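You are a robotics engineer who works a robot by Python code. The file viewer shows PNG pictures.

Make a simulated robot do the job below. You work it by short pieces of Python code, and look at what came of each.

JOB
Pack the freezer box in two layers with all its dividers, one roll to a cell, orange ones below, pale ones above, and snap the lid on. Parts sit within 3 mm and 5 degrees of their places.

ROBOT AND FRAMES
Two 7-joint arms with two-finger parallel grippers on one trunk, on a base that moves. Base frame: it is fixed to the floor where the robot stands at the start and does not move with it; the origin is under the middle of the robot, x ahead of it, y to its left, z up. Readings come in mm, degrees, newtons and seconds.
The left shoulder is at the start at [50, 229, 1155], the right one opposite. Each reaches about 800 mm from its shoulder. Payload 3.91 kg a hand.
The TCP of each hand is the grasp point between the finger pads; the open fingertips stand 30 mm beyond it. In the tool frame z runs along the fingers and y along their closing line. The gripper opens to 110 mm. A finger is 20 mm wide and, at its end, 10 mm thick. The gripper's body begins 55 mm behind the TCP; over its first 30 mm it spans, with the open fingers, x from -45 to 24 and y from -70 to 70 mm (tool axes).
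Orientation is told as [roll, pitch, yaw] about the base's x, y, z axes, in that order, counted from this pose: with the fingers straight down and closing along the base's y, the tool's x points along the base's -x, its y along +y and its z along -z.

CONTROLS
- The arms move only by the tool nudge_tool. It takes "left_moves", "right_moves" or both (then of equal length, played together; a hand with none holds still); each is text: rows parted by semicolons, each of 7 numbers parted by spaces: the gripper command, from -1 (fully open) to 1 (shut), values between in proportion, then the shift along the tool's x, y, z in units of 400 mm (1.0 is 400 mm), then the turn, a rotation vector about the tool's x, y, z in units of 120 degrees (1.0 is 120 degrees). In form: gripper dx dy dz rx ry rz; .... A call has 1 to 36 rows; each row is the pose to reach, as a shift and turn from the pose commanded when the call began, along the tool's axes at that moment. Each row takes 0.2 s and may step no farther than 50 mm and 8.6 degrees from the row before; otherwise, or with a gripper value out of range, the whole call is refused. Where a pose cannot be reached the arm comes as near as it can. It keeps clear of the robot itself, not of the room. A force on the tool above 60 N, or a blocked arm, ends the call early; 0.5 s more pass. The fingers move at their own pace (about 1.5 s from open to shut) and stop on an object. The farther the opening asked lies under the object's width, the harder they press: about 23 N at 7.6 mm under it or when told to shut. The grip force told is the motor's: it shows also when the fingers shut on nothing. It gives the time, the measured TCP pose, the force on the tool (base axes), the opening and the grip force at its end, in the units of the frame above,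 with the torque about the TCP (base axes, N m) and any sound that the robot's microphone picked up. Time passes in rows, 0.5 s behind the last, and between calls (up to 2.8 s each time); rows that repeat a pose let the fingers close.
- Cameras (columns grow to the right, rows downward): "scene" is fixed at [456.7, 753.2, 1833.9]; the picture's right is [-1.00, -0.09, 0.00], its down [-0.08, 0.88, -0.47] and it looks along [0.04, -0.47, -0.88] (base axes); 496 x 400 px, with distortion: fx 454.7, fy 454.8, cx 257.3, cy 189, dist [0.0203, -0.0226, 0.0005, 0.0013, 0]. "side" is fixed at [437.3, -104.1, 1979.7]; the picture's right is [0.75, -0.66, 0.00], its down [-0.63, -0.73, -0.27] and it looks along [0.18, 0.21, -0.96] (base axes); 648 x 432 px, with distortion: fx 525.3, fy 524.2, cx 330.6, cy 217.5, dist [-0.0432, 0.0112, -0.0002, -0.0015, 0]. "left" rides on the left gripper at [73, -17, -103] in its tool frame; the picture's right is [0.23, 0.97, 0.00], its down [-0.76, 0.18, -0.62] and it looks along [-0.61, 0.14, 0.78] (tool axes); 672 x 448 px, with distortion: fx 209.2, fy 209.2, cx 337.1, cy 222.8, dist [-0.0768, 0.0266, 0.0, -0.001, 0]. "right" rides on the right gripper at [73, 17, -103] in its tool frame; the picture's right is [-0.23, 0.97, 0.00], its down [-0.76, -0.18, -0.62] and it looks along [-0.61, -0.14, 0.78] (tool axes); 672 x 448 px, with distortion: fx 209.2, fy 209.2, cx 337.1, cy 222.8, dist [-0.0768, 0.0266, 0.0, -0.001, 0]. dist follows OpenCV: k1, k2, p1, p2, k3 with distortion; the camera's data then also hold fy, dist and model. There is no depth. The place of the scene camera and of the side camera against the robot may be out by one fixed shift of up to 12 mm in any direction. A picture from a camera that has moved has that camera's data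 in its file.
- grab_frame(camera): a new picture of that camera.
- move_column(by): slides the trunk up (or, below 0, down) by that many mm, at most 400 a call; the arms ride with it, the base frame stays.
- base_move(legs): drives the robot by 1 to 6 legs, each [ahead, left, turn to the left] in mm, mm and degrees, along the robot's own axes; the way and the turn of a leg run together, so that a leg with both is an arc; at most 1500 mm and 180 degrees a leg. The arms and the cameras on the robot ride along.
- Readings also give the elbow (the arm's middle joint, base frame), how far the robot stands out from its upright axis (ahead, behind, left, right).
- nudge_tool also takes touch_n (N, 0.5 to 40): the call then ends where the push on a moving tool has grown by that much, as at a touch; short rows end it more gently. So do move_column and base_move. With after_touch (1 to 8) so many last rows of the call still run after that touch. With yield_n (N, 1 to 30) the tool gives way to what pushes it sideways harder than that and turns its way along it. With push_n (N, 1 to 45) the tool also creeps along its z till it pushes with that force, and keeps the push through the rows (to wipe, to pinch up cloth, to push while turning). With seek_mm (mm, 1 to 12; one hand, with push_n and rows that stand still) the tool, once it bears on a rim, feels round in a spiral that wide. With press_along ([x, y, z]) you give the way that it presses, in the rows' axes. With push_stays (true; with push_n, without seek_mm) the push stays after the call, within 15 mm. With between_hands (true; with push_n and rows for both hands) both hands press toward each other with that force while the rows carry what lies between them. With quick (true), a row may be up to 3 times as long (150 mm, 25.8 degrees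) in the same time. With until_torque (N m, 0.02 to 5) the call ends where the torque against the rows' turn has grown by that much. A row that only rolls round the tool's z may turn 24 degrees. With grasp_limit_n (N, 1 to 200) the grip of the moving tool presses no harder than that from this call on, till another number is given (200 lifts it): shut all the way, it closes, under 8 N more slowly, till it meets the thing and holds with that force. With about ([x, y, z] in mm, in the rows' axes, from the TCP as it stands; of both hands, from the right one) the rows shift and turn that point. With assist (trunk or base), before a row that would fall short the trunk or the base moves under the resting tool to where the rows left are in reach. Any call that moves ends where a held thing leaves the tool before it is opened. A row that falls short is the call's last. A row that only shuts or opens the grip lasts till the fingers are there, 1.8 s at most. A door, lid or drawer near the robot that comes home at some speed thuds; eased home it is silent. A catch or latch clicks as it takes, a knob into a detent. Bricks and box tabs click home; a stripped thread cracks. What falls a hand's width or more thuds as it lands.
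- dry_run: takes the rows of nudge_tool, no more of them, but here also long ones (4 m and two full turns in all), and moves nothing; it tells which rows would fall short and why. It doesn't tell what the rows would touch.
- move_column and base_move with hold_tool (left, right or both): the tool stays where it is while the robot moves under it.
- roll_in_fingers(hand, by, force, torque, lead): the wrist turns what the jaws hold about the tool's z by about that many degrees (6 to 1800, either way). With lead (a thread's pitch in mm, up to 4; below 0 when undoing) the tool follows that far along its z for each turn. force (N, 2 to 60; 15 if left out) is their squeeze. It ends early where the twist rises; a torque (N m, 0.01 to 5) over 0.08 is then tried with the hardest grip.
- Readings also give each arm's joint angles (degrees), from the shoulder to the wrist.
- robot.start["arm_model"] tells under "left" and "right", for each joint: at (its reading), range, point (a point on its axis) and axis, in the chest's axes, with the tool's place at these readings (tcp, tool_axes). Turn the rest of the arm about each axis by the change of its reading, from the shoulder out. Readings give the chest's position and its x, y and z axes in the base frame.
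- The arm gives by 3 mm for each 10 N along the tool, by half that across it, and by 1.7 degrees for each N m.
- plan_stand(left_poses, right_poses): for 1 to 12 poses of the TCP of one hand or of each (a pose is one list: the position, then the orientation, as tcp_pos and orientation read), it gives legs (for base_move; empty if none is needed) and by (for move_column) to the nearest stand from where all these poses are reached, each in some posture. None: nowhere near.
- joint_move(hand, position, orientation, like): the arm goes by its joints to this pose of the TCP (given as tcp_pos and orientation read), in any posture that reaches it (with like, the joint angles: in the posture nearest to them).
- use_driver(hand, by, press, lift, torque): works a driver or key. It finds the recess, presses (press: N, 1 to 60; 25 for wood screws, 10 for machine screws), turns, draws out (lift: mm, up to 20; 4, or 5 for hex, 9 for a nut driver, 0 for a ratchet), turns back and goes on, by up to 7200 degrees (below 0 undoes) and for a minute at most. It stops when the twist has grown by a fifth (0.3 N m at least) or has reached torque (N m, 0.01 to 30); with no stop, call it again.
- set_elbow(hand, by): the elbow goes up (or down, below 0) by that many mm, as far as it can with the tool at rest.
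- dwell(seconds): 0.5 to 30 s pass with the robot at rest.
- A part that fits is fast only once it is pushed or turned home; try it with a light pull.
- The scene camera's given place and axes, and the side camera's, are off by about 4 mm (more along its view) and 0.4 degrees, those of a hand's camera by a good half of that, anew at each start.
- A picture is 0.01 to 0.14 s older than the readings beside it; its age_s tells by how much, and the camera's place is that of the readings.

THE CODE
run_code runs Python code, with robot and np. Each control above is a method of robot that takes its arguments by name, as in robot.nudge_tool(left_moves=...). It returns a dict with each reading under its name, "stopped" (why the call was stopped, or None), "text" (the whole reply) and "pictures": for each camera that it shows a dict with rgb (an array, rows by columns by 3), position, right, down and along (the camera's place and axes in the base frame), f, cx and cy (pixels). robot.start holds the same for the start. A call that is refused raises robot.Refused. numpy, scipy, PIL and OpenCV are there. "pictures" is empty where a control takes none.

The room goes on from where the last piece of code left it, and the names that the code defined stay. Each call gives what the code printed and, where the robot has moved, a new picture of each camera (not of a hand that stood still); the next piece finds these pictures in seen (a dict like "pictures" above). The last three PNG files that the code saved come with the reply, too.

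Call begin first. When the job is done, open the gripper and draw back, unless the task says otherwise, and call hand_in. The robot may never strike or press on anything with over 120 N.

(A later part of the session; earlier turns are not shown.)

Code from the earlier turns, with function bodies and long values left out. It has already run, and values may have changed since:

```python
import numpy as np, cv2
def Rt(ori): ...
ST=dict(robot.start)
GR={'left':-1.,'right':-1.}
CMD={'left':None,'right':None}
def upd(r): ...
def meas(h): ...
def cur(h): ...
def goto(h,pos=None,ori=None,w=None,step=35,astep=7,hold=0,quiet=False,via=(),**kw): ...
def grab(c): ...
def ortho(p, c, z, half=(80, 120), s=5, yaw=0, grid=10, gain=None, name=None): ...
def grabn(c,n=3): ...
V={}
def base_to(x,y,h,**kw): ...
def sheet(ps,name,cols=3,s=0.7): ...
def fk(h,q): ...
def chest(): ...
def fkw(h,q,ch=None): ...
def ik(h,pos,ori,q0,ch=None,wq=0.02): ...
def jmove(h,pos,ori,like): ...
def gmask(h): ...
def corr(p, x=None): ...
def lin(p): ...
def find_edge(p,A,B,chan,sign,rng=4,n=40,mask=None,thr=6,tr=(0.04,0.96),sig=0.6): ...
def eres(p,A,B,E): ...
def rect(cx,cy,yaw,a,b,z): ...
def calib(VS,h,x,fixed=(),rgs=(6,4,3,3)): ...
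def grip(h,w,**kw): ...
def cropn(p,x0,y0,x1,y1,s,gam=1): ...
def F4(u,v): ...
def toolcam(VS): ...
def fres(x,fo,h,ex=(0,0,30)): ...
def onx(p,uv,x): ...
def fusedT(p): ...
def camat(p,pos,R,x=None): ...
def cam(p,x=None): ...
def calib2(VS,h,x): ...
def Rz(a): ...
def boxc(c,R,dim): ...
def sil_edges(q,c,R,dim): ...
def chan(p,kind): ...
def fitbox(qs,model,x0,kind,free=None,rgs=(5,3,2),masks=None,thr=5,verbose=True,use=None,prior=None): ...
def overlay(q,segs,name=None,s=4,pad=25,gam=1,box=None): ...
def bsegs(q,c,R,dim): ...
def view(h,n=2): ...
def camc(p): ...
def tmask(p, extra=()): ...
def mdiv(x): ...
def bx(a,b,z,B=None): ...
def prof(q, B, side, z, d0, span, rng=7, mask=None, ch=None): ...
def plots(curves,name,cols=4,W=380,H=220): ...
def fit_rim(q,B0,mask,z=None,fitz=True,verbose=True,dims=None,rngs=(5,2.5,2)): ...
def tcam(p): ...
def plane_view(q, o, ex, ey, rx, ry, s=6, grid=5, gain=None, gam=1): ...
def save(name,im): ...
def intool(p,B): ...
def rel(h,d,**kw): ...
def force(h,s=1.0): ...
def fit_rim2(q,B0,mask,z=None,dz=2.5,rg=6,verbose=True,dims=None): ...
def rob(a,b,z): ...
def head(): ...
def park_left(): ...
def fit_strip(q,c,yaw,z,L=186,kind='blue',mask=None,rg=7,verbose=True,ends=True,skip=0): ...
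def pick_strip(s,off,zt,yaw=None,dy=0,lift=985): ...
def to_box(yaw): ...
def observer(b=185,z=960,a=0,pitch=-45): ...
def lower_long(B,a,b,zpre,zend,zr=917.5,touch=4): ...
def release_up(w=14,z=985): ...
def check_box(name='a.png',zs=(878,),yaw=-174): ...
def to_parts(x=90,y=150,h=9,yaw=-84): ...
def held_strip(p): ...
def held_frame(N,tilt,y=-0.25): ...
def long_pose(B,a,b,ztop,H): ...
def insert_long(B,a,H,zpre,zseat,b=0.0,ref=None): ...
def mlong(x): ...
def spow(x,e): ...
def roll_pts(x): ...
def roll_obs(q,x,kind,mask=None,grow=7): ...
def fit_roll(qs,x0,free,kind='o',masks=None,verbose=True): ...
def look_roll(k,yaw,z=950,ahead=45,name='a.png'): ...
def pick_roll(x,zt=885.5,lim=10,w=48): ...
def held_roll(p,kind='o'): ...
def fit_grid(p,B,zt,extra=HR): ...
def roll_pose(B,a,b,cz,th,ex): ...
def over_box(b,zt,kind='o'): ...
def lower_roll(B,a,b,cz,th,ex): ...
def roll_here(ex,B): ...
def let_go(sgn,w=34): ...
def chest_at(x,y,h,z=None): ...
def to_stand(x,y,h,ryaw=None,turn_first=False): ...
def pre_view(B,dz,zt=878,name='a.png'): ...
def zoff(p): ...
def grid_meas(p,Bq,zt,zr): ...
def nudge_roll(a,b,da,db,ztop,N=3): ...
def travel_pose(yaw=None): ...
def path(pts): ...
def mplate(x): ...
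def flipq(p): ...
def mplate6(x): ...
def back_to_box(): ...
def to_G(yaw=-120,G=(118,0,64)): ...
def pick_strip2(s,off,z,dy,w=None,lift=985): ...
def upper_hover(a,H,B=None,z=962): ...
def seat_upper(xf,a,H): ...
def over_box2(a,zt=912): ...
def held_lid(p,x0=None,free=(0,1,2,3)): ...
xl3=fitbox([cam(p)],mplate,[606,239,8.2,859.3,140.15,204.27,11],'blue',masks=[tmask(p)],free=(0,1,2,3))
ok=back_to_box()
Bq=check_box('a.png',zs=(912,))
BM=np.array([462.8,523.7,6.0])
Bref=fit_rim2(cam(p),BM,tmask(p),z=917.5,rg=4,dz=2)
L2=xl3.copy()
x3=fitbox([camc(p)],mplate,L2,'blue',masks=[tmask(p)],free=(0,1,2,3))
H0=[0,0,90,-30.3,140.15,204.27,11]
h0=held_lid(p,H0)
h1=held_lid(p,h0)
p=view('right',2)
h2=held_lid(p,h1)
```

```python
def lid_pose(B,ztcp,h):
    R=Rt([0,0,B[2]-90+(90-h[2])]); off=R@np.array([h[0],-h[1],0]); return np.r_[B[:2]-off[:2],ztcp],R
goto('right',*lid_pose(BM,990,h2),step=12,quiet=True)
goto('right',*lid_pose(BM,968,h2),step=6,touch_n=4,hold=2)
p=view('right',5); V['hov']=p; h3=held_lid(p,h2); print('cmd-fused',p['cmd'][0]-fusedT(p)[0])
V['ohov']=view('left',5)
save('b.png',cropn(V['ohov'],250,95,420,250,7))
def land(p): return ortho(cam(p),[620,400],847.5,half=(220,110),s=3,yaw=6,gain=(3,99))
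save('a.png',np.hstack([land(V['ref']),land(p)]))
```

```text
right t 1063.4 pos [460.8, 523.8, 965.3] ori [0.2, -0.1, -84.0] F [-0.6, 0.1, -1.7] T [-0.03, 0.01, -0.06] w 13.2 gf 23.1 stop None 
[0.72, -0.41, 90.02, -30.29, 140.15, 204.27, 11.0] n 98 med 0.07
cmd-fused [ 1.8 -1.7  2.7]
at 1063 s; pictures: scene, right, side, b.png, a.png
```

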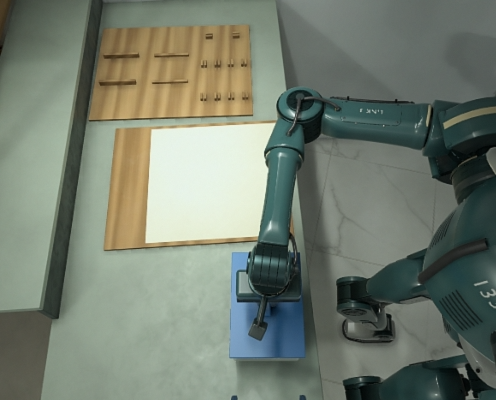

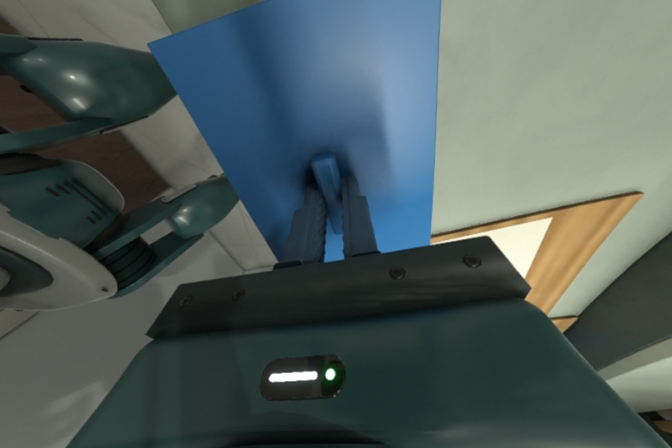

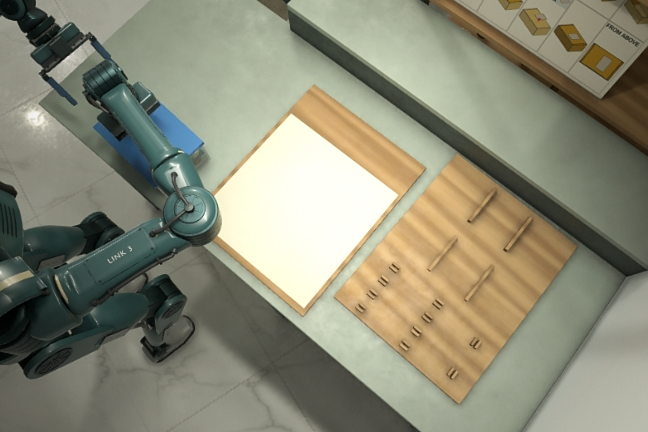

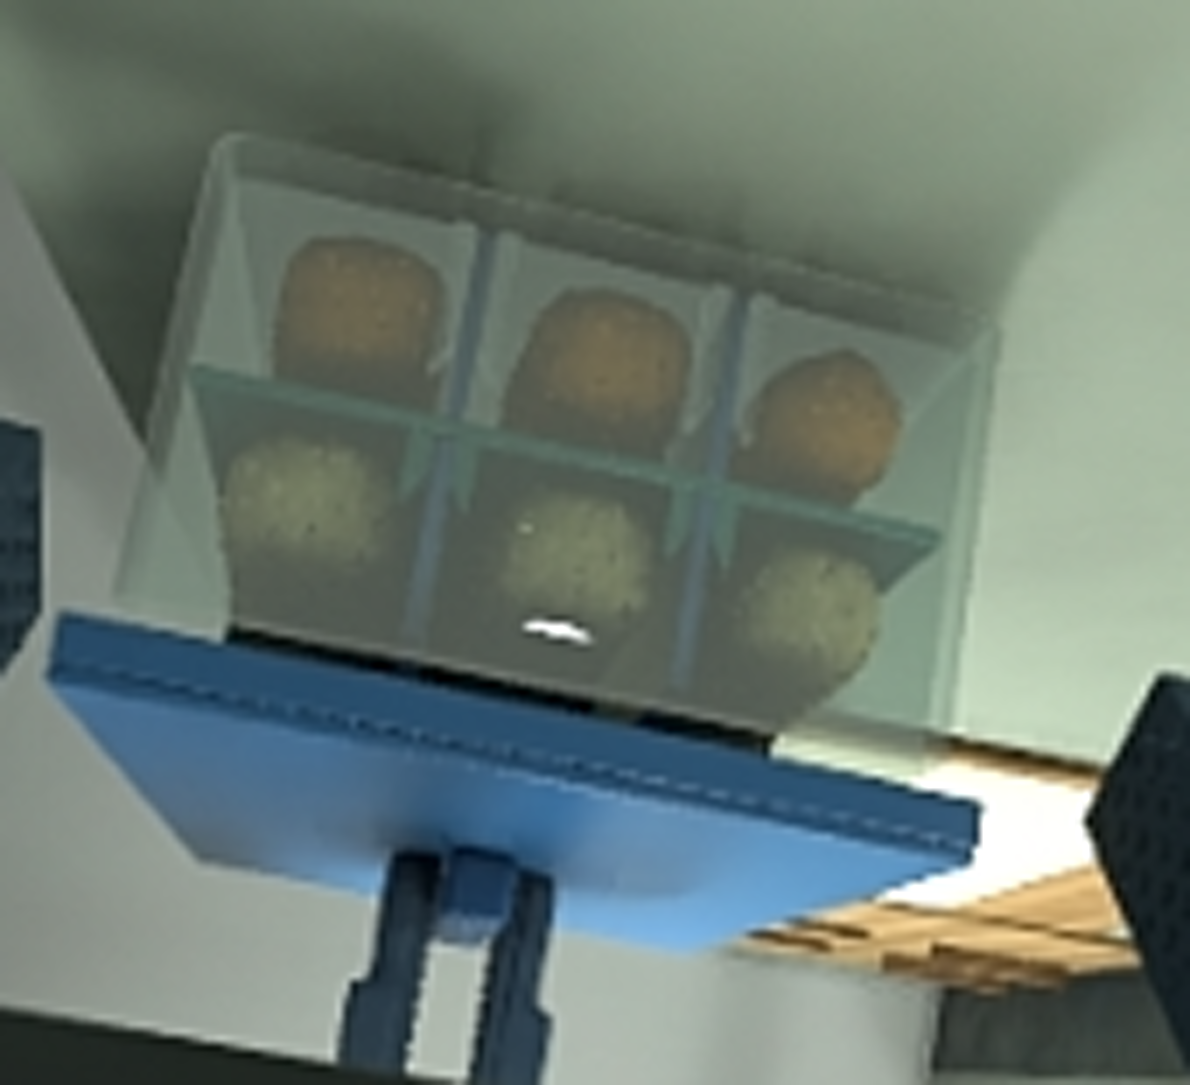

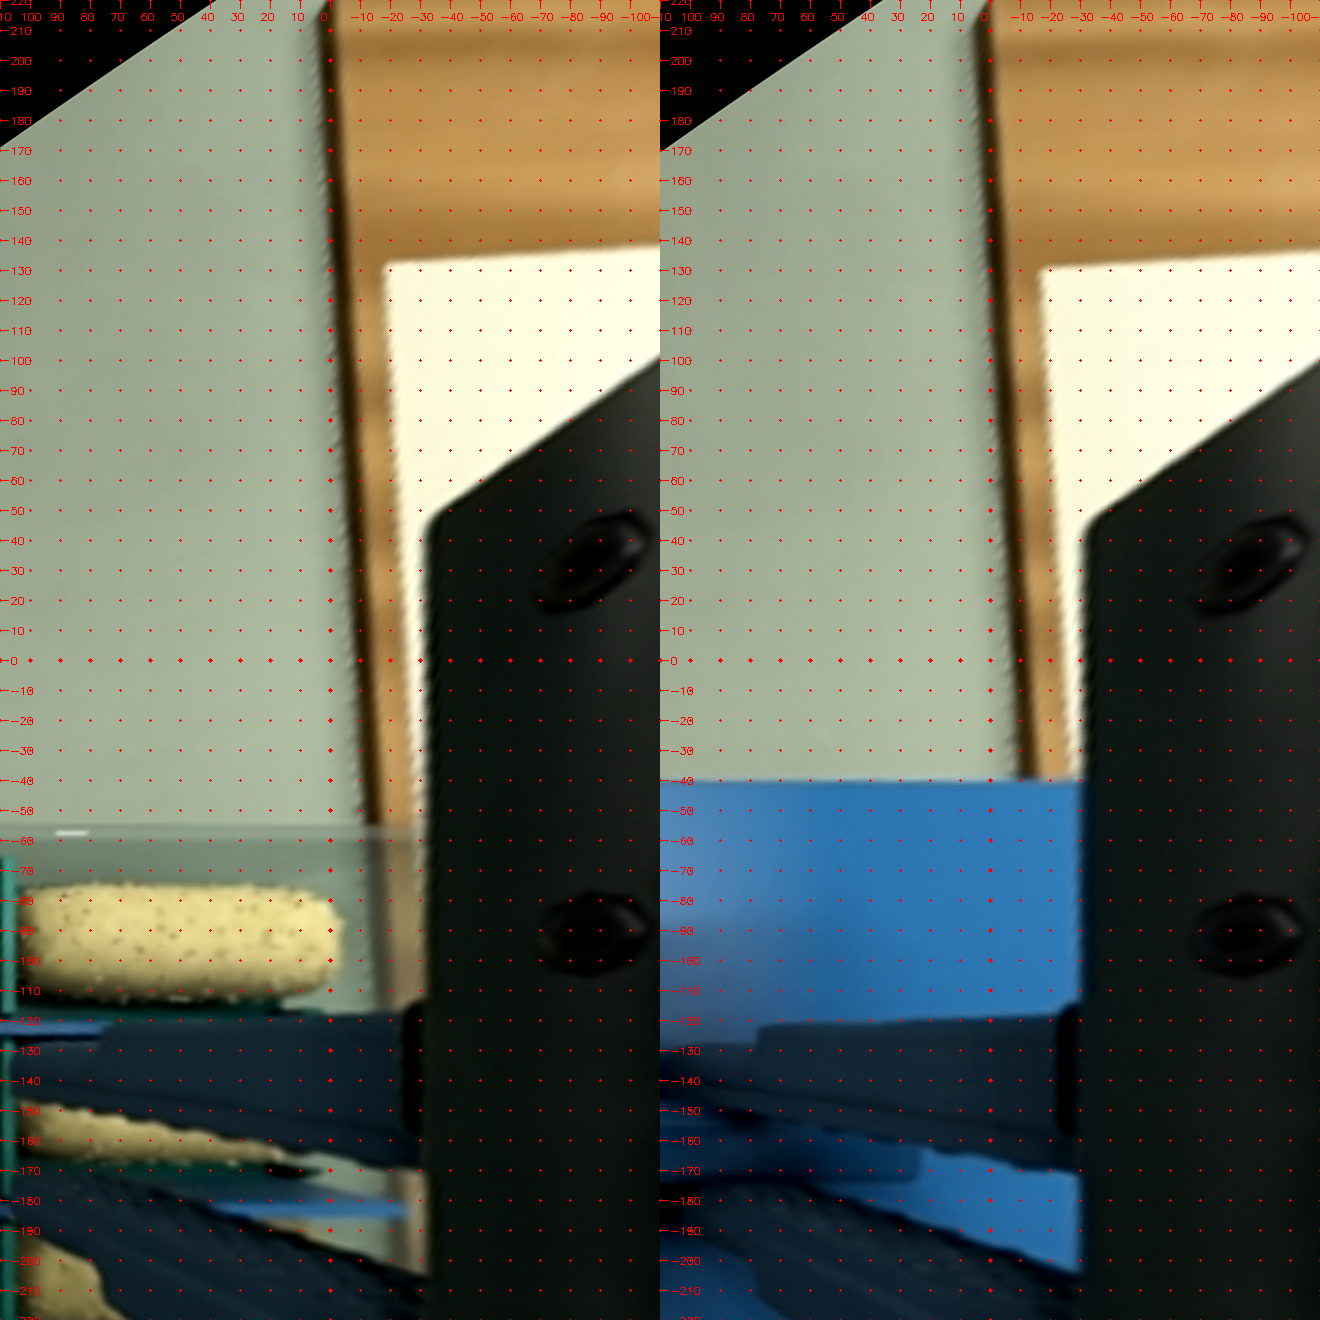

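```python
po=V['ohov']; qo=cam(po)
xo=fitbox([qo],mplate,[461.5,524,6,935.3,140.15,204.27,11],'blue',masks=[tmask(po)],free=(0,1,2,3))
Bx=np.array([462.3,523.9,6.0])
u=Rz(6)[:,0]
def endv(q,b,zr=(870,945),s=9): return plane_view(q,bx(0,b,0,Bx),u,np.array([0,0,1.]),(-80,80),zr,s=s)
save('a.png',np.vstack([endv(qo,98),endv(qo,102.1,(905,945)),endv(cam(V['oref']),98,(895,930))]))
# landmark registration
def reg(p,pr):
    a=ortho(cam(pr),[700,400],847.5,half=(115,90),s=3,yaw=6,grid=0).astype(np.float32).mean(2)
    b=ortho(cam(p),[700,400],847.5,half=(115,90),s=3,yaw=6,grid=0).astype(np.float32).mean(2)
    m=np.zeros(a.shape,np.uint8); m[:,200:330]=1; m[:250,200:]=1
    W=np.eye(2,3,dtype=np.float32); cc,W=cv2.findTransformECC(a,b,W,cv2.MOTION_TRANSLATION,(3,200,1e-7),m,5)
    return -W[1,2]/3,-W[0,2]/3,cc
print('landmark shift (a,b) in hover vs ref',reg(V['hov'],V['ref']))
print('fused ref',fusedT(V['ref'])[0],'hov',fusedT(V['hov'])[0],'Bref',Bref)
```

```text
[461.19, 524.55, 5.85, 935.35, 140.15, 204.27, 11.0] n 169 med 0.15
landmark shift (a,b) in hover vs ref (np.float32(-1.7235743), np.float32(0.99656034), 0.9980978004410914)
fused ref [461.2 524.6 967.7] hov [460.7 524.7 965.3] Bref [462.  524.2   5.9 917.9]
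at 1063 s; pictures: a.png
```

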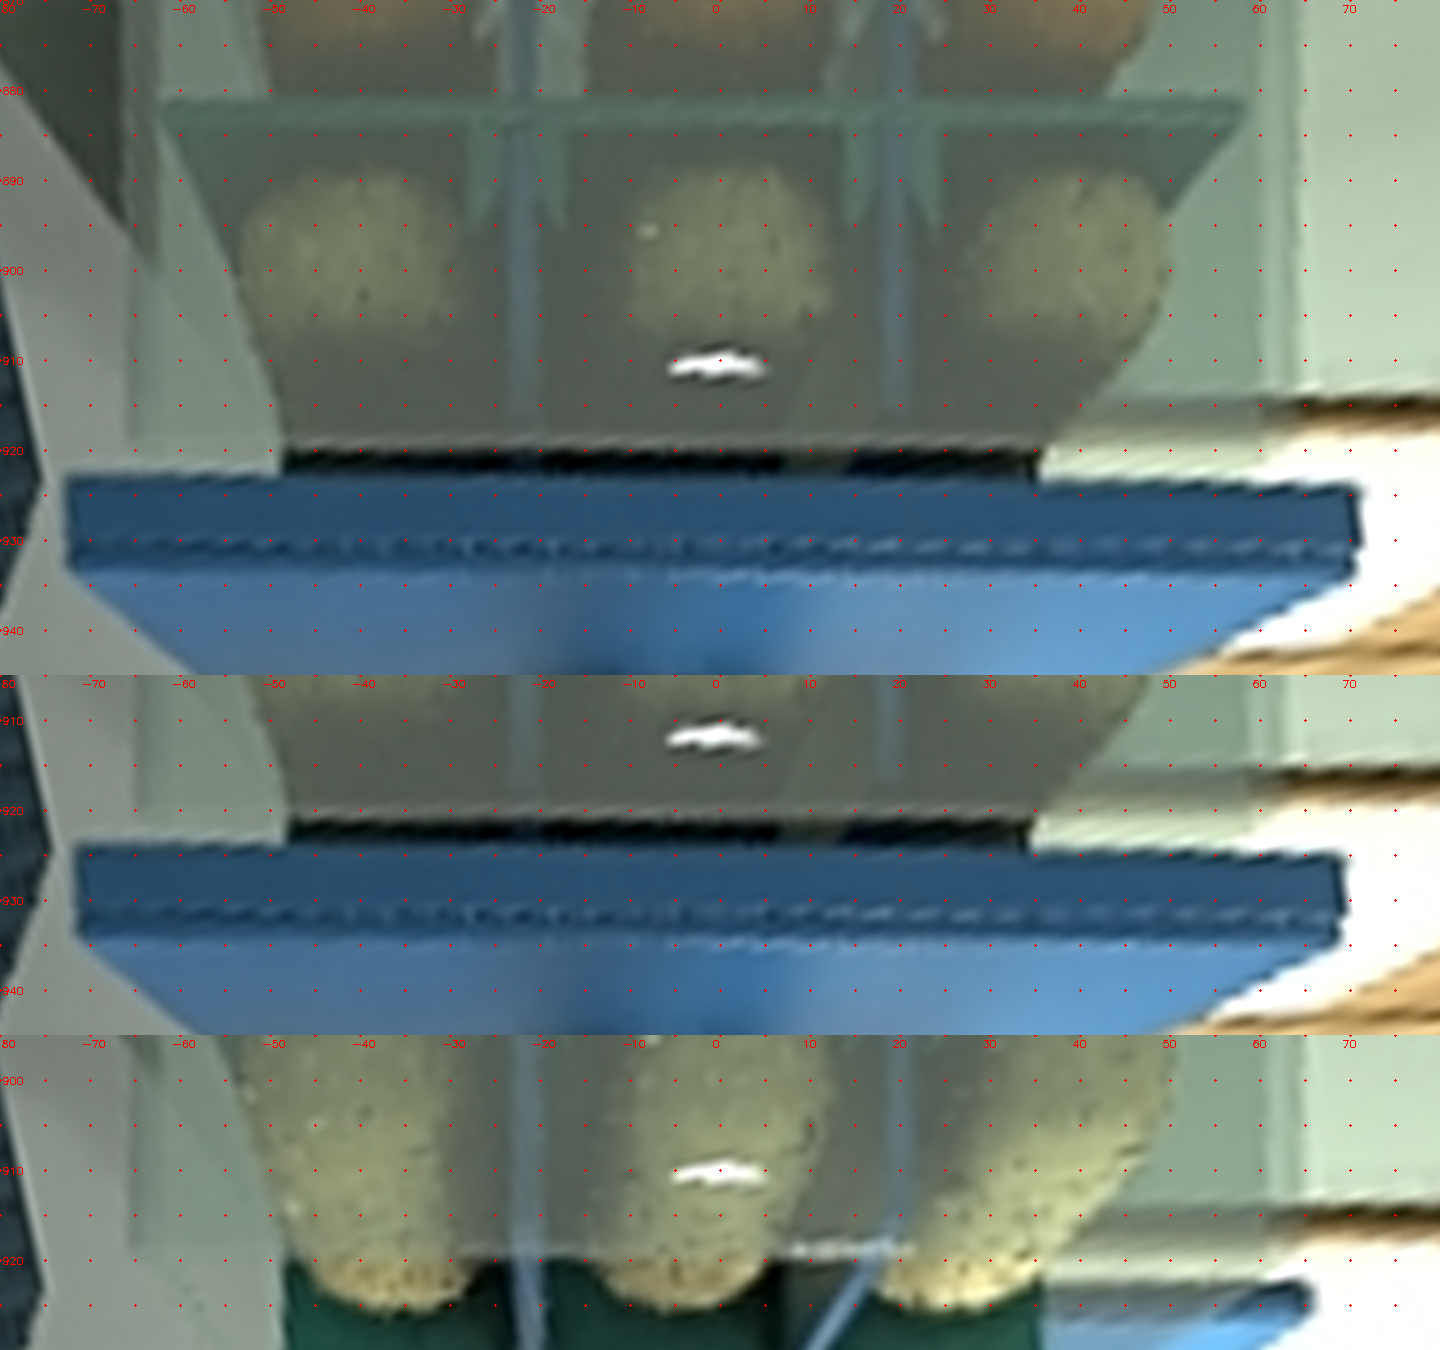

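```python
r=rel('right',Rz(6)@np.array([0.2,-0.4,-16]),step=1.5,touch_n=5); print(r['text'][:600]); force('right',1.0)
def obs_lid(name='a.png',x0=None):
    po=view('left',4); V['ol']=po; qo=cam(po)
    zt=meas('right')[0][2]-30.3
    xo=fitbox([qo],mplate,[461.3,524.2,6,zt,140.15,204.27,11] if x0 is None else x0,'blue',masks=[tmask(po)],free=(0,1,2,3))
    save(name,endv(qo,102.1,(895,945))); return xo
xo=obs_lid(); p=view('right',3); h4=held_lid(p,h3)
```

```text
right t 1065.9 pos [462.4, 523.9, 957.6] ori [0.2, -0.4, -83.9] F [-0.1, -0.5, 0.1] T [-0.08, -0.02, -0.04] w 13.2 gf 22.9 stop stopped in row 10 (right hand): the force on the tool changed by as much as was asked; the commanded pose now lies on the row's line, as far along as the tool got 
time: 1065.9
left_tcp_pos: [440.7, 718.1, 954.8]
left_orientation: [0.0, -45.0, -84.0]
left_force: [0.3, 0.0, -0.1]
left_wrist_torque: [-0.02, -0.05, -0.03]
left_width: 110.0
left_grip_force: 0.1
left_joint angles: [46.5, 64.1, -53.0, 109.2, 109.3, -65.5, -58.4]
left_elbow: [165.6, 997.9, 1082.4]
right_tcp_pos: [462.4, 523.9, 957.6]
right_orientation: [0.2, -0.4, -83.9]
right_force: [-0.1, -0.5, 0.1]
right_wrist_torque: [-0.08, -0.02, -0.04]
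right_width: 13.2
right_grip_force: 22.9
right_joint angles: [83.4, 15.9, -87.7, 97.9, -96.5, 91.7, -8.4]
right_elbow: [427.6, 228.1, 1143.1]
right joints
mean F [-0.4, 0.5, 1.3] T [-0.2, -0.02, 0.02] pos [462.5, 523.8, 957.9]
[459.69, 531.27, 7.37, 927.3, 140.15, 204.27, 11.0] n 164 med 0.28
[0.39, -0.16, 90.26, -30.41, 140.15, 204.27, 11.0] n 98 med 0.2
at 1067 s; pictures: scene, right, side, a.png
```

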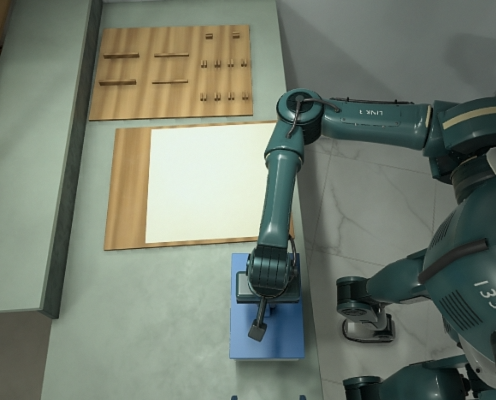

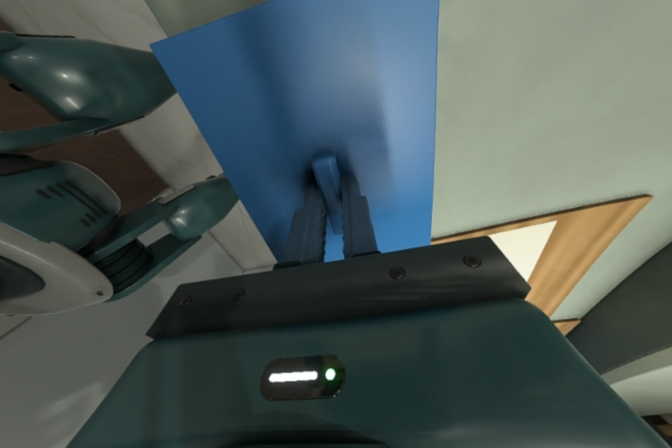

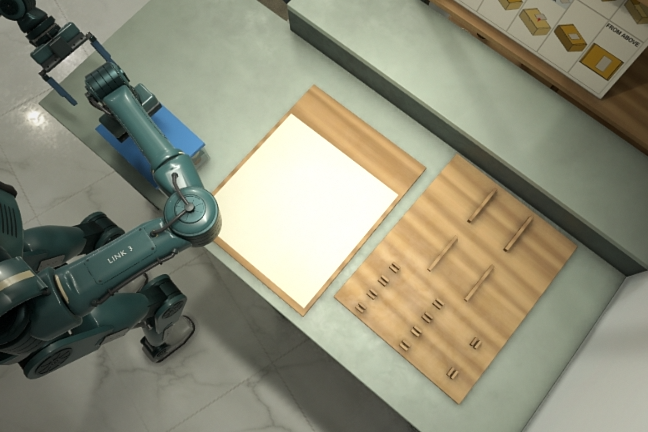

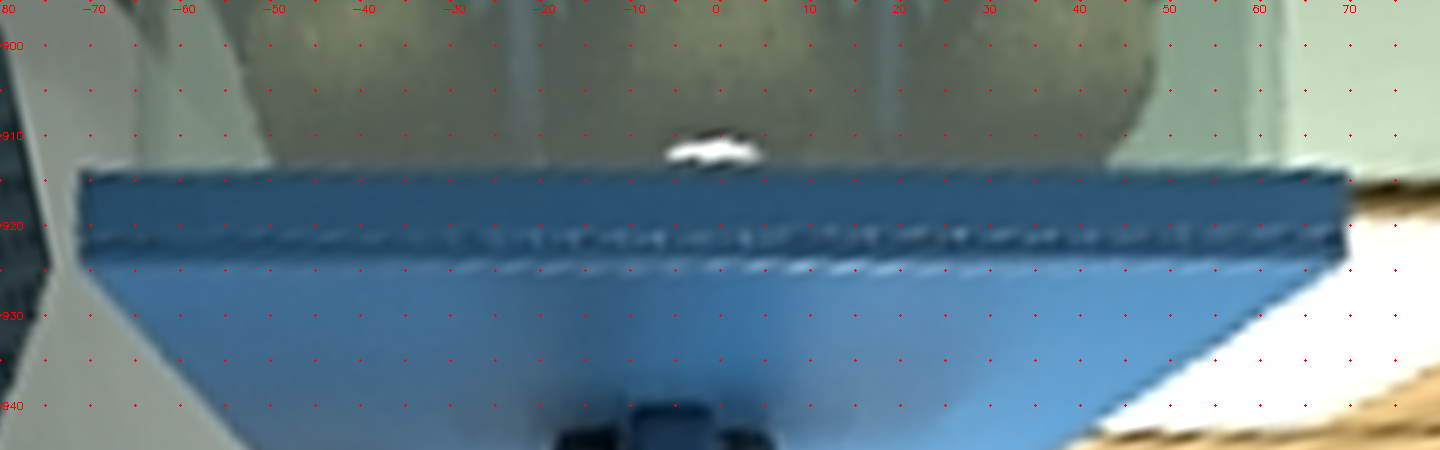

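```python
def held6(p):
    return fitbox([flipq(p)],mplate6,[*h3[:7],0,0],'blue',masks=[tmask(p)],free=(0,1,2,3,7,8))
held6(V['hov']); held6(p)
r=rel('right',Rz(6)@np.array([0,-1.3,0]),step=0.7,hold=2); force('right',1.0)
p=view('right',3); held6(p); xo=obs_lid()
```

```text
[0.74, -0.07, 90.01, -30.1, 140.15, 204.27, 11.0, 0.0, 0.56] n 98 med 0.06
[0.63, -0.02, 90.06, -30.1, 140.15, 204.27, 11.0, 1.01, 0.19] n 98 med 0.06
right t 1068.1 pos [462.1, 522.4, 956.7] ori [0.3, 0.1, -84.1] F [0.3, 0.1, -1.3] T [-0.04, -0.01, 0.0] w 13.2 gf 22.7 stop None 
mean F [0.3, 0.6, -1.3] T [-0.03, 0.0, -0.02] pos [462.2, 522.4, 956.8]
[0.63, -0.04, 90.06, -30.12, 140.15, 204.27, 11.0, 1.0, 0.19] n 98 med 0.06
[460.47, 527.61, 6.76, 926.34, 140.15, 204.27, 11.0] n 171 med 0.32
at 1069 s; pictures: scene, side, a.png
```

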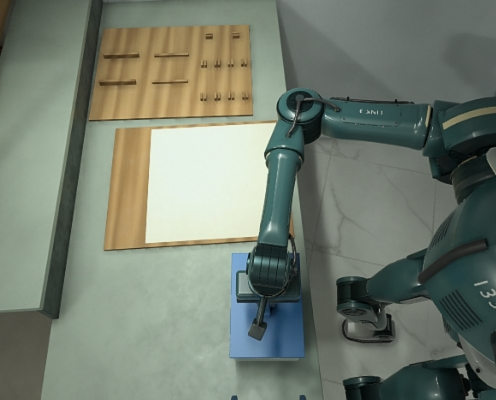

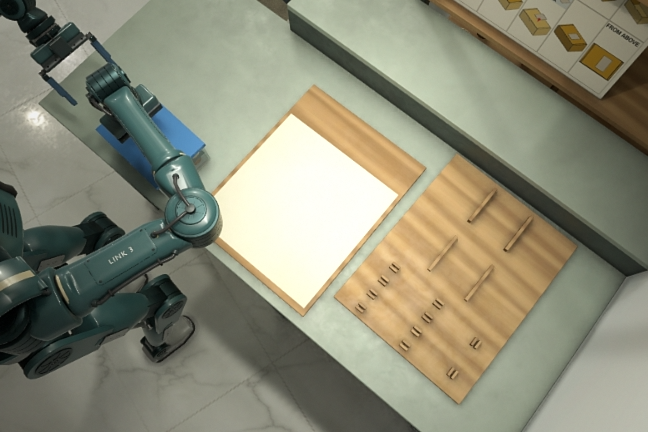

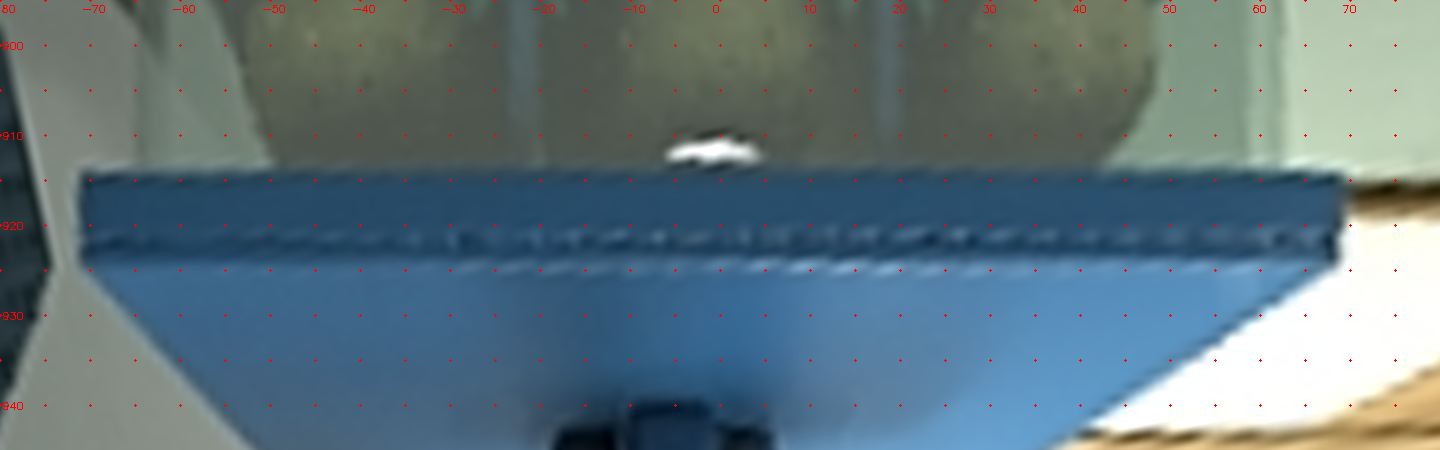

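```python
r=rel('right',[0,0,-10],step=1,touch_n=7); force('right',1.0)
print([l for l in r['text'].split('\n') if 'sound' in l or 'click' in l])
p=view('right',3); held6(p); xo=obs_lid()
```

```text
right t 1071.7 pos [462.5, 522.3, 952.4] ori [0.1, 0.2, -84.1] F [-0.2, 0.1, 0.9] T [0.19, 0.04, -0.02] w 13.2 gf 22.7 stop stopped in row 10 (right hand): the force on the tool changed by as much as was asked; the commanded pose now lies on the row's line, as far along as the tool got 
mean F [0.2, -0.4, 0.0] T [0.2, 0.02, -0.03] pos [462.5, 522.3, 952.4]
[]
[0.75, 0.05, 90.08, -30.08, 140.15, 204.27, 11.0, 0.2, 0.34] n 98 med 0.06
[461.49, 523.21, 5.98, 922.15, 140.15, 204.27, 11.0] n 176 med 0.09
at 1073 s; pictures: scene, right, side, a.png
```

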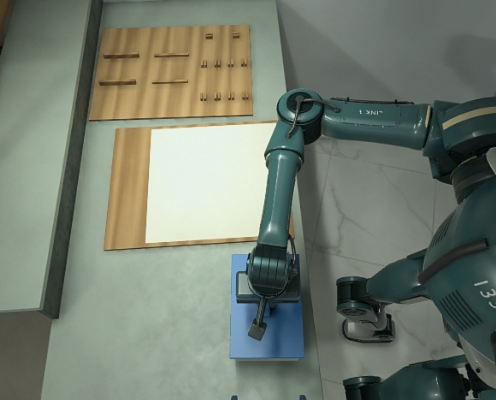

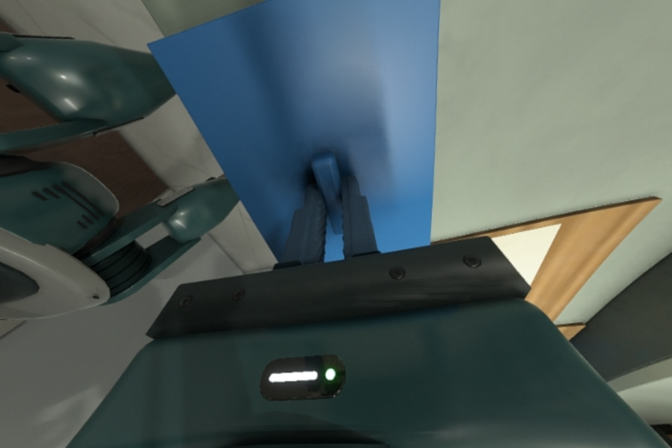

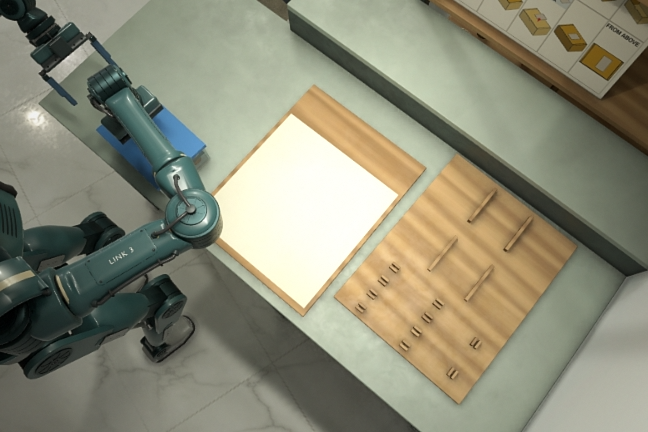

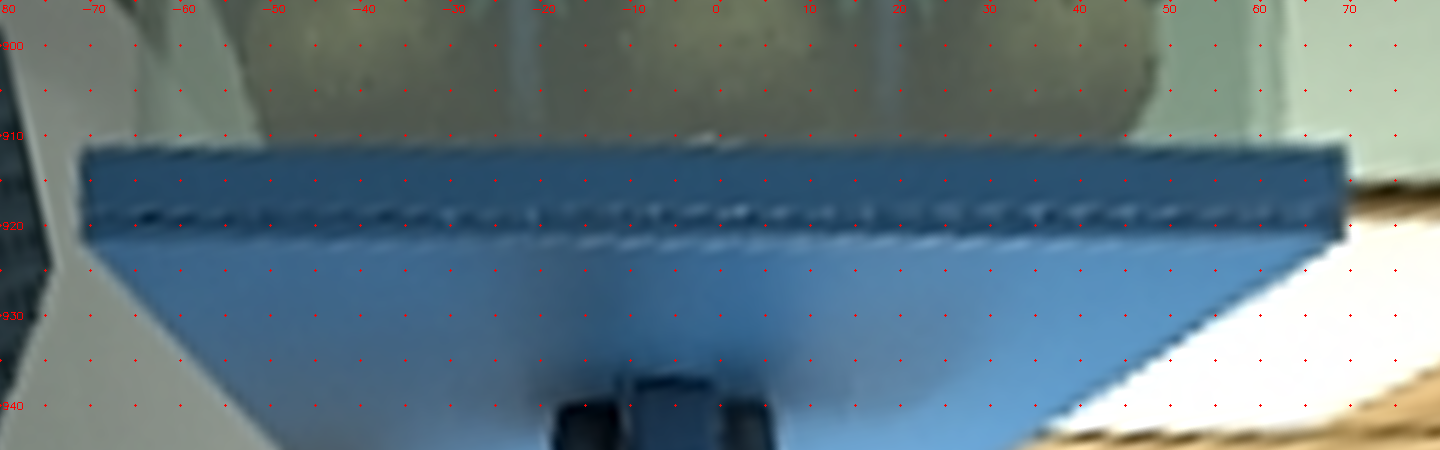

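```python
def press(n,rows=12):
    r=upd(robot.nudge_tool(right_moves='; '.join(['%.4f 0 0 0 0 0 0'%GR['right']]*rows),push_n=n)); CMD['right']=None
    print('\n'.join(l for l in r['text'].split('\n') if not l.startswith('left_') and 'joint' not in l and 'chest' not in l and 'elbow' not in l)); return r
r=press(20)
xo=obs_lid()
```

```text
time: 1075.3
right_tcp_pos: [462.5, 522.1, 952.1]
right_orientation: [0.3, 0.4, -84.1]
right_force: [-1.2, -2.2, 20.4]
right_mean force: [-0.4, -0.99, 17.3]
right_wrist_torque: [0.07, 0.19, -0.02]
right_width: 13.2
right_grip_force: 22.8
trunk travel left (down, up): [-397.0, 106.0]
robot x, y, heading: [48.9, 482.6, 5.9]
stands out: [483.0, 295.0, 572.0, 350.0]
heard: snap
[461.76, 522.46, 6.18, 921.62, 140.15, 204.27, 11.0] n 178 med 0.07
at 1075 s; pictures: scene, side, a.png
```

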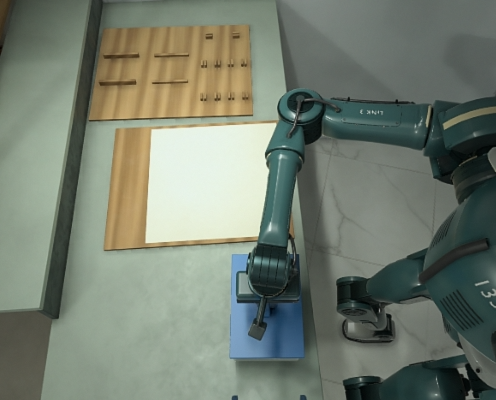

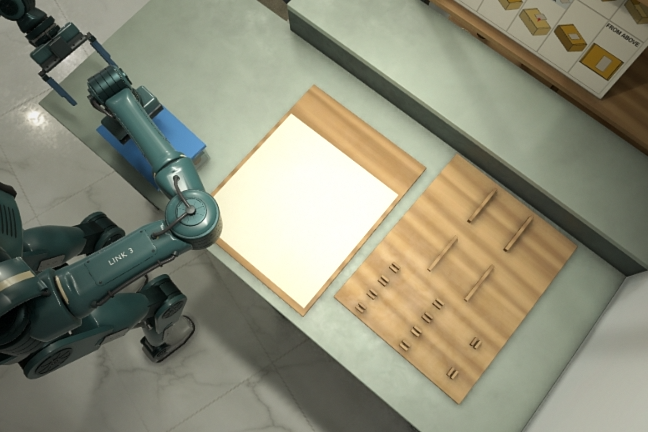

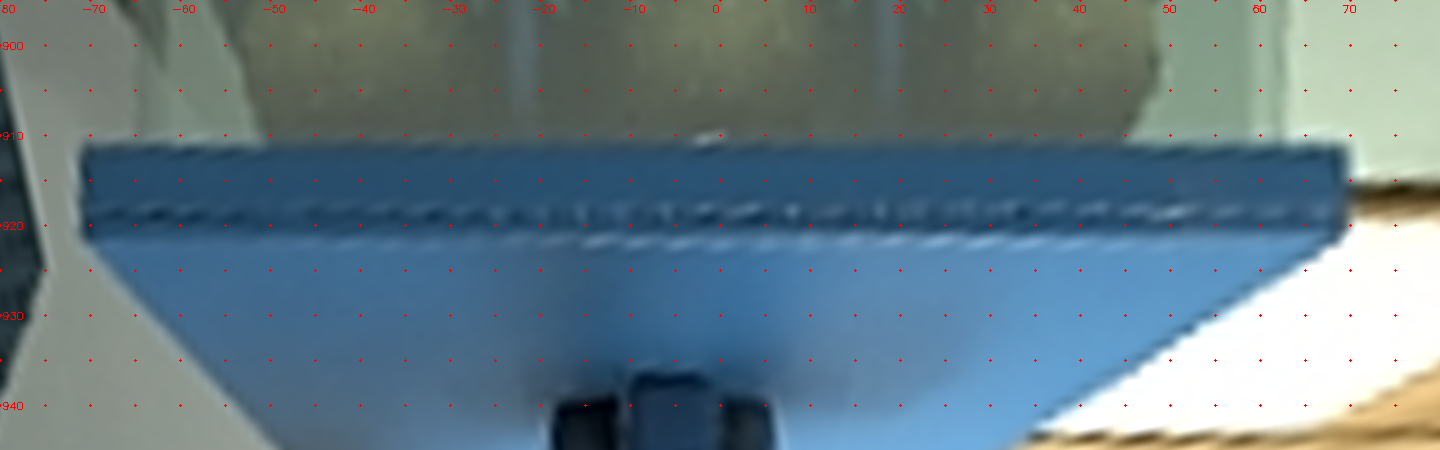

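```python
r=press(30,rows=10); z30=meas('right')[0][2]
force('right',0.6)
r=rel('right',[0,0,0.2],hold=2); f0=force('right',1.0)
p=view('right',3); held6(p); xo0=obs_lid()
```

```text
time: 1077.5
right_tcp_pos: [462.4, 522.1, 952.0]
right_orientation: [0.4, 0.4, -84.1]
right_force: [-2.0, -3.5, 28.2]
right_mean force: [-1.17, -2.3, 28.19]
right_wrist_torque: [0.04, 0.17, -0.02]
right_width: 13.2
right_grip_force: 22.8
trunk travel left (down, up): [-397.0, 106.0]
robot x, y, heading: [48.9, 482.6, 5.9]
stands out: [482.0, 295.0, 572.0, 350.0]
mean F [-1.2, -2.5, 27.7] T [0.03, 0.18, -0.01] pos [462.4, 522.1, 952.0]
right t 1078.8 pos [462.5, 522.2, 952.0] ori [0.3, 0.4, -84.0] F [-3.7, -2.2, 28.5] T [0.01, 0.15, -0.04] w 13.2 gf 22.8 stop None 
mean F [-2.7, -2.9, 27.7] T [-0.02, 0.21, 0.02] pos [462.5, 522.2, 952.0]
[0.75, 0.09, 90.06, -30.01, 140.15, 204.27, 11.0, 0.14, 0.15] n 98 med 0.06
[461.78, 522.82, 6.04, 922.09, 140.15, 204.27, 11.0] n 178 med 0.08
at 1080 s; pictures: scene, side, a.png
```

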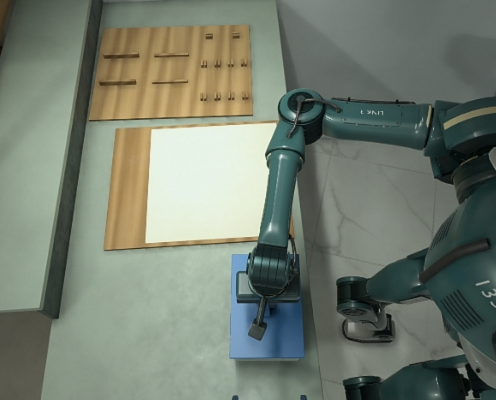

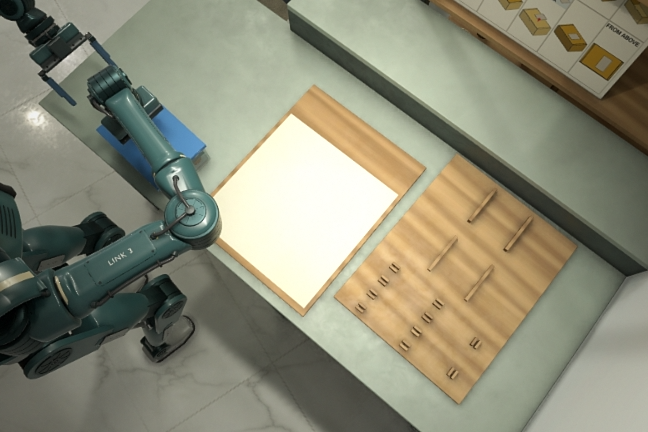

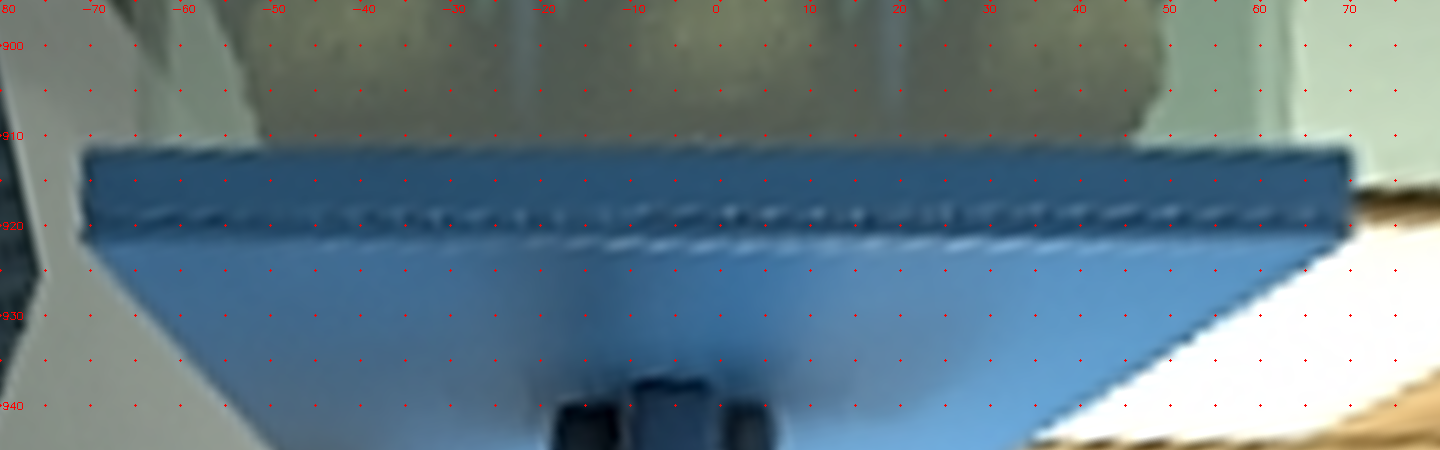

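```python
def step_up(dz,n=5):
    r=upd(robot.nudge_tool(right_moves='; '.join(['%.4f 0 0 %.6f 0 0 0'%(GR['right'],-dz/400)]*n))); CMD['right']=None
    f=ST['right_mean force']; print('dz',dz,'F',f,'z',ST['right_tcp_pos'],[l for l in r['text'].split('\n') if 'heard' in l],r['stopped']); return f[2]
fz=27.7
for i in range(14):
    dz_=min(3.0,max(0.6,(fz+1)*0.18))
    fz=step_up(dz_)
    if fz<-2.8 or ST['right_tcp_pos'][2]>954.5: break
force('right',1.5); xo1=obs_lid()
```

```text
dz 3.0 F [-3.23, -1.97, 21.96] z [462.5, 522.2, 952.0] [] None
dz 3.0 F [-0.3, -1.3, 15.84] z [462.6, 521.9, 952.1] [] None
dz 3.0 F [-0.53, -2.44, 12.22] z [461.4, 522.1, 952.5] [] None
dz 2.3796 F [-0.49, -2.13, 8.16] z [461.4, 522.2, 952.5] [] None
dz 1.6488 F [0.16, 1.25, 3.71] z [461.4, 522.2, 952.5] [] None
dz 0.8478 F [0.11, 2.24, 2.17] z [461.4, 522.1, 952.5] [] None
dz 0.6 F [0.25, 2.92, 2.25] z [461.4, 522.1, 952.5] [] None
dz 0.6 F [-0.02, 0.16, 0.18] z [461.4, 522.1, 952.5] [] None
dz 0.6 F [-0.27, -1.08, -0.11] z [461.4, 522.2, 952.5] [] None
dz 0.6 F [-0.07, -1.05, -3.13] z [461.4, 522.2, 952.5] [] None
mean F [-0.1, -0.2, -2.7] T [0.24, 0.04, -0.02] pos [461.4, 522.2, 952.5]
[461.45, 521.78, 6.04, 922.76, 140.15, 204.27, 11.0] n 176 med 0.08
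at 1092 s; pictures: scene, side, a.png
```

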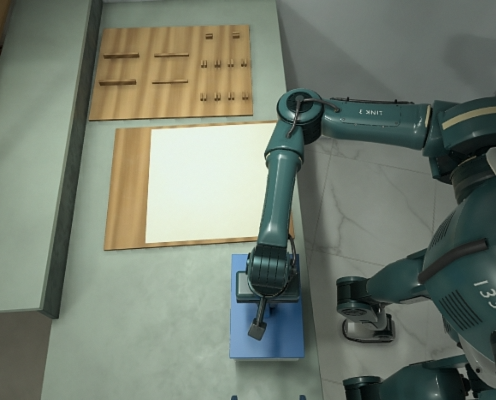

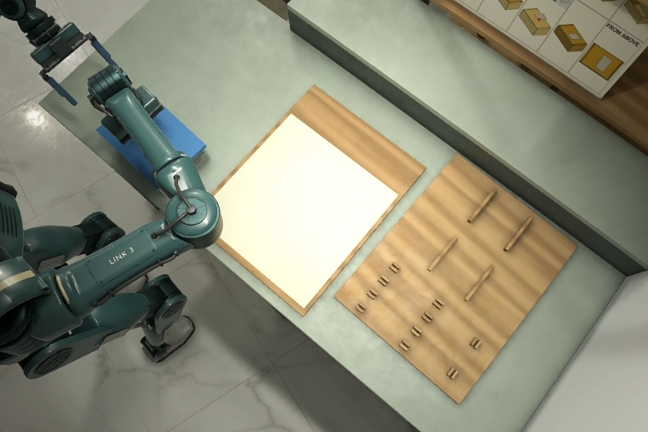

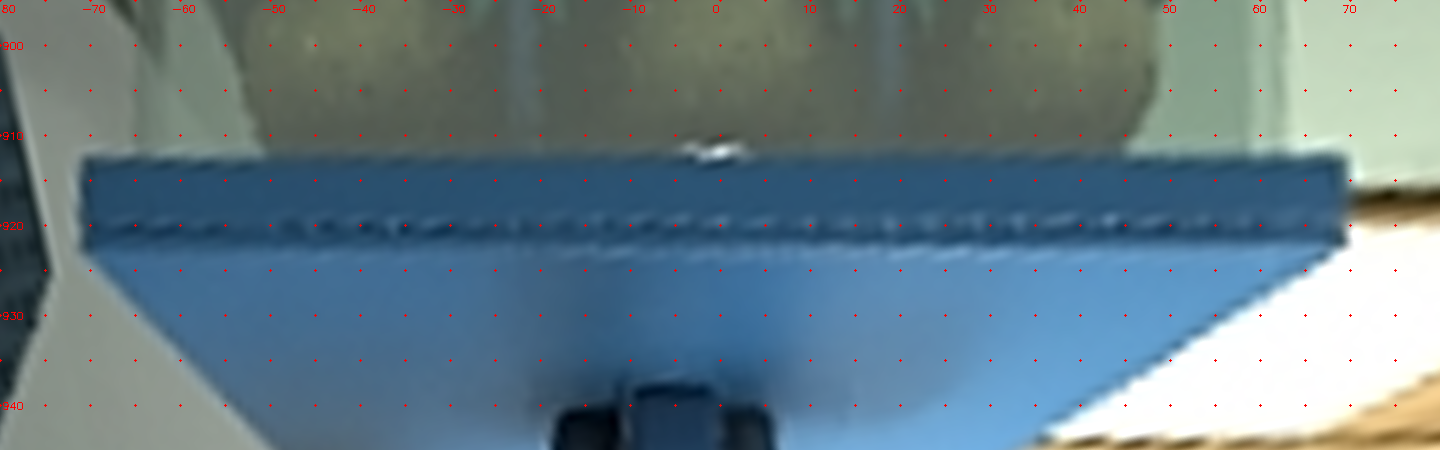

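```python
fz=step_up(-2.5); fz=step_up(-2.5); 
for i in range(6):
    if fz<3.0: break
    fz=step_up(max(0.6,(fz-1)*0.3))
r=grip('right',34,n=5); print([l for l in r['text'].split('\n') if 'heard' in l])
r=rel('right',[0,0,30],step=5,touch_n=5)
if not r['stopped']:
    goto('right',bx(0,25,1010,BM),[0,0,-84],w=110,hold=2)
    p=view('right',3); V['end']=p
    xe=fitbox([cam(p)],mplate6,[462.3,523.5,6,921.5,140.15,204.27,11,0,0],'blue',masks=[tmask(p)],free=(0,1,2,3,7,8))
    po=view('left',4); save('b.png',cropn(po,250,95,420,250,7)); save('a.png',endv(cam(po),102.1,(850,945)))
```

```text
dz -2.5 F [-0.04, -1.55, 2.23] z [461.4, 522.2, 952.5] [] None
dz -2.5 F [-0.06, -1.65, 7.07] z [461.4, 522.2, 952.5] [] None
dz 1.821 F [-0.25, -1.58, 4.62] z [461.4, 522.2, 952.5] [] None
dz 1.086 F [-0.18, -0.92, 2.77] z [461.4, 522.2, 952.5] [] None
right t 1098.4 pos [463.3, 522.8, 953.5] ori [0.2, -0.3, -84.0] F [1.2, 0.4, 3.3] T [-0.05, 0.0, -0.01] w 33.9 gf 0.1 stop None 
[]
right t 1100.1 pos [461.9, 523.0, 981.5] ori [0.2, -0.5, -84.1] F [0.2, 0.3, -0.4] T [-0.02, -0.01, 0.01] w 34.5 gf 0.0 stop None 
right t 1101.3 pos [460.4, 547.9, 1008.4] ori [-0.1, -0.1, -84.1] F [0.0, -0.5, -0.1] T [0.0, -0.03, -0.02] w 110.1 gf 0.1 stop None 
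[449.83, 522.4, 5.42, 962.51, 140.15, 204.27, 11.0, 0.78, -35.45] n 105 med 0.08
at 1101 s; pictures: scene, right, side, b.png, a.png
```

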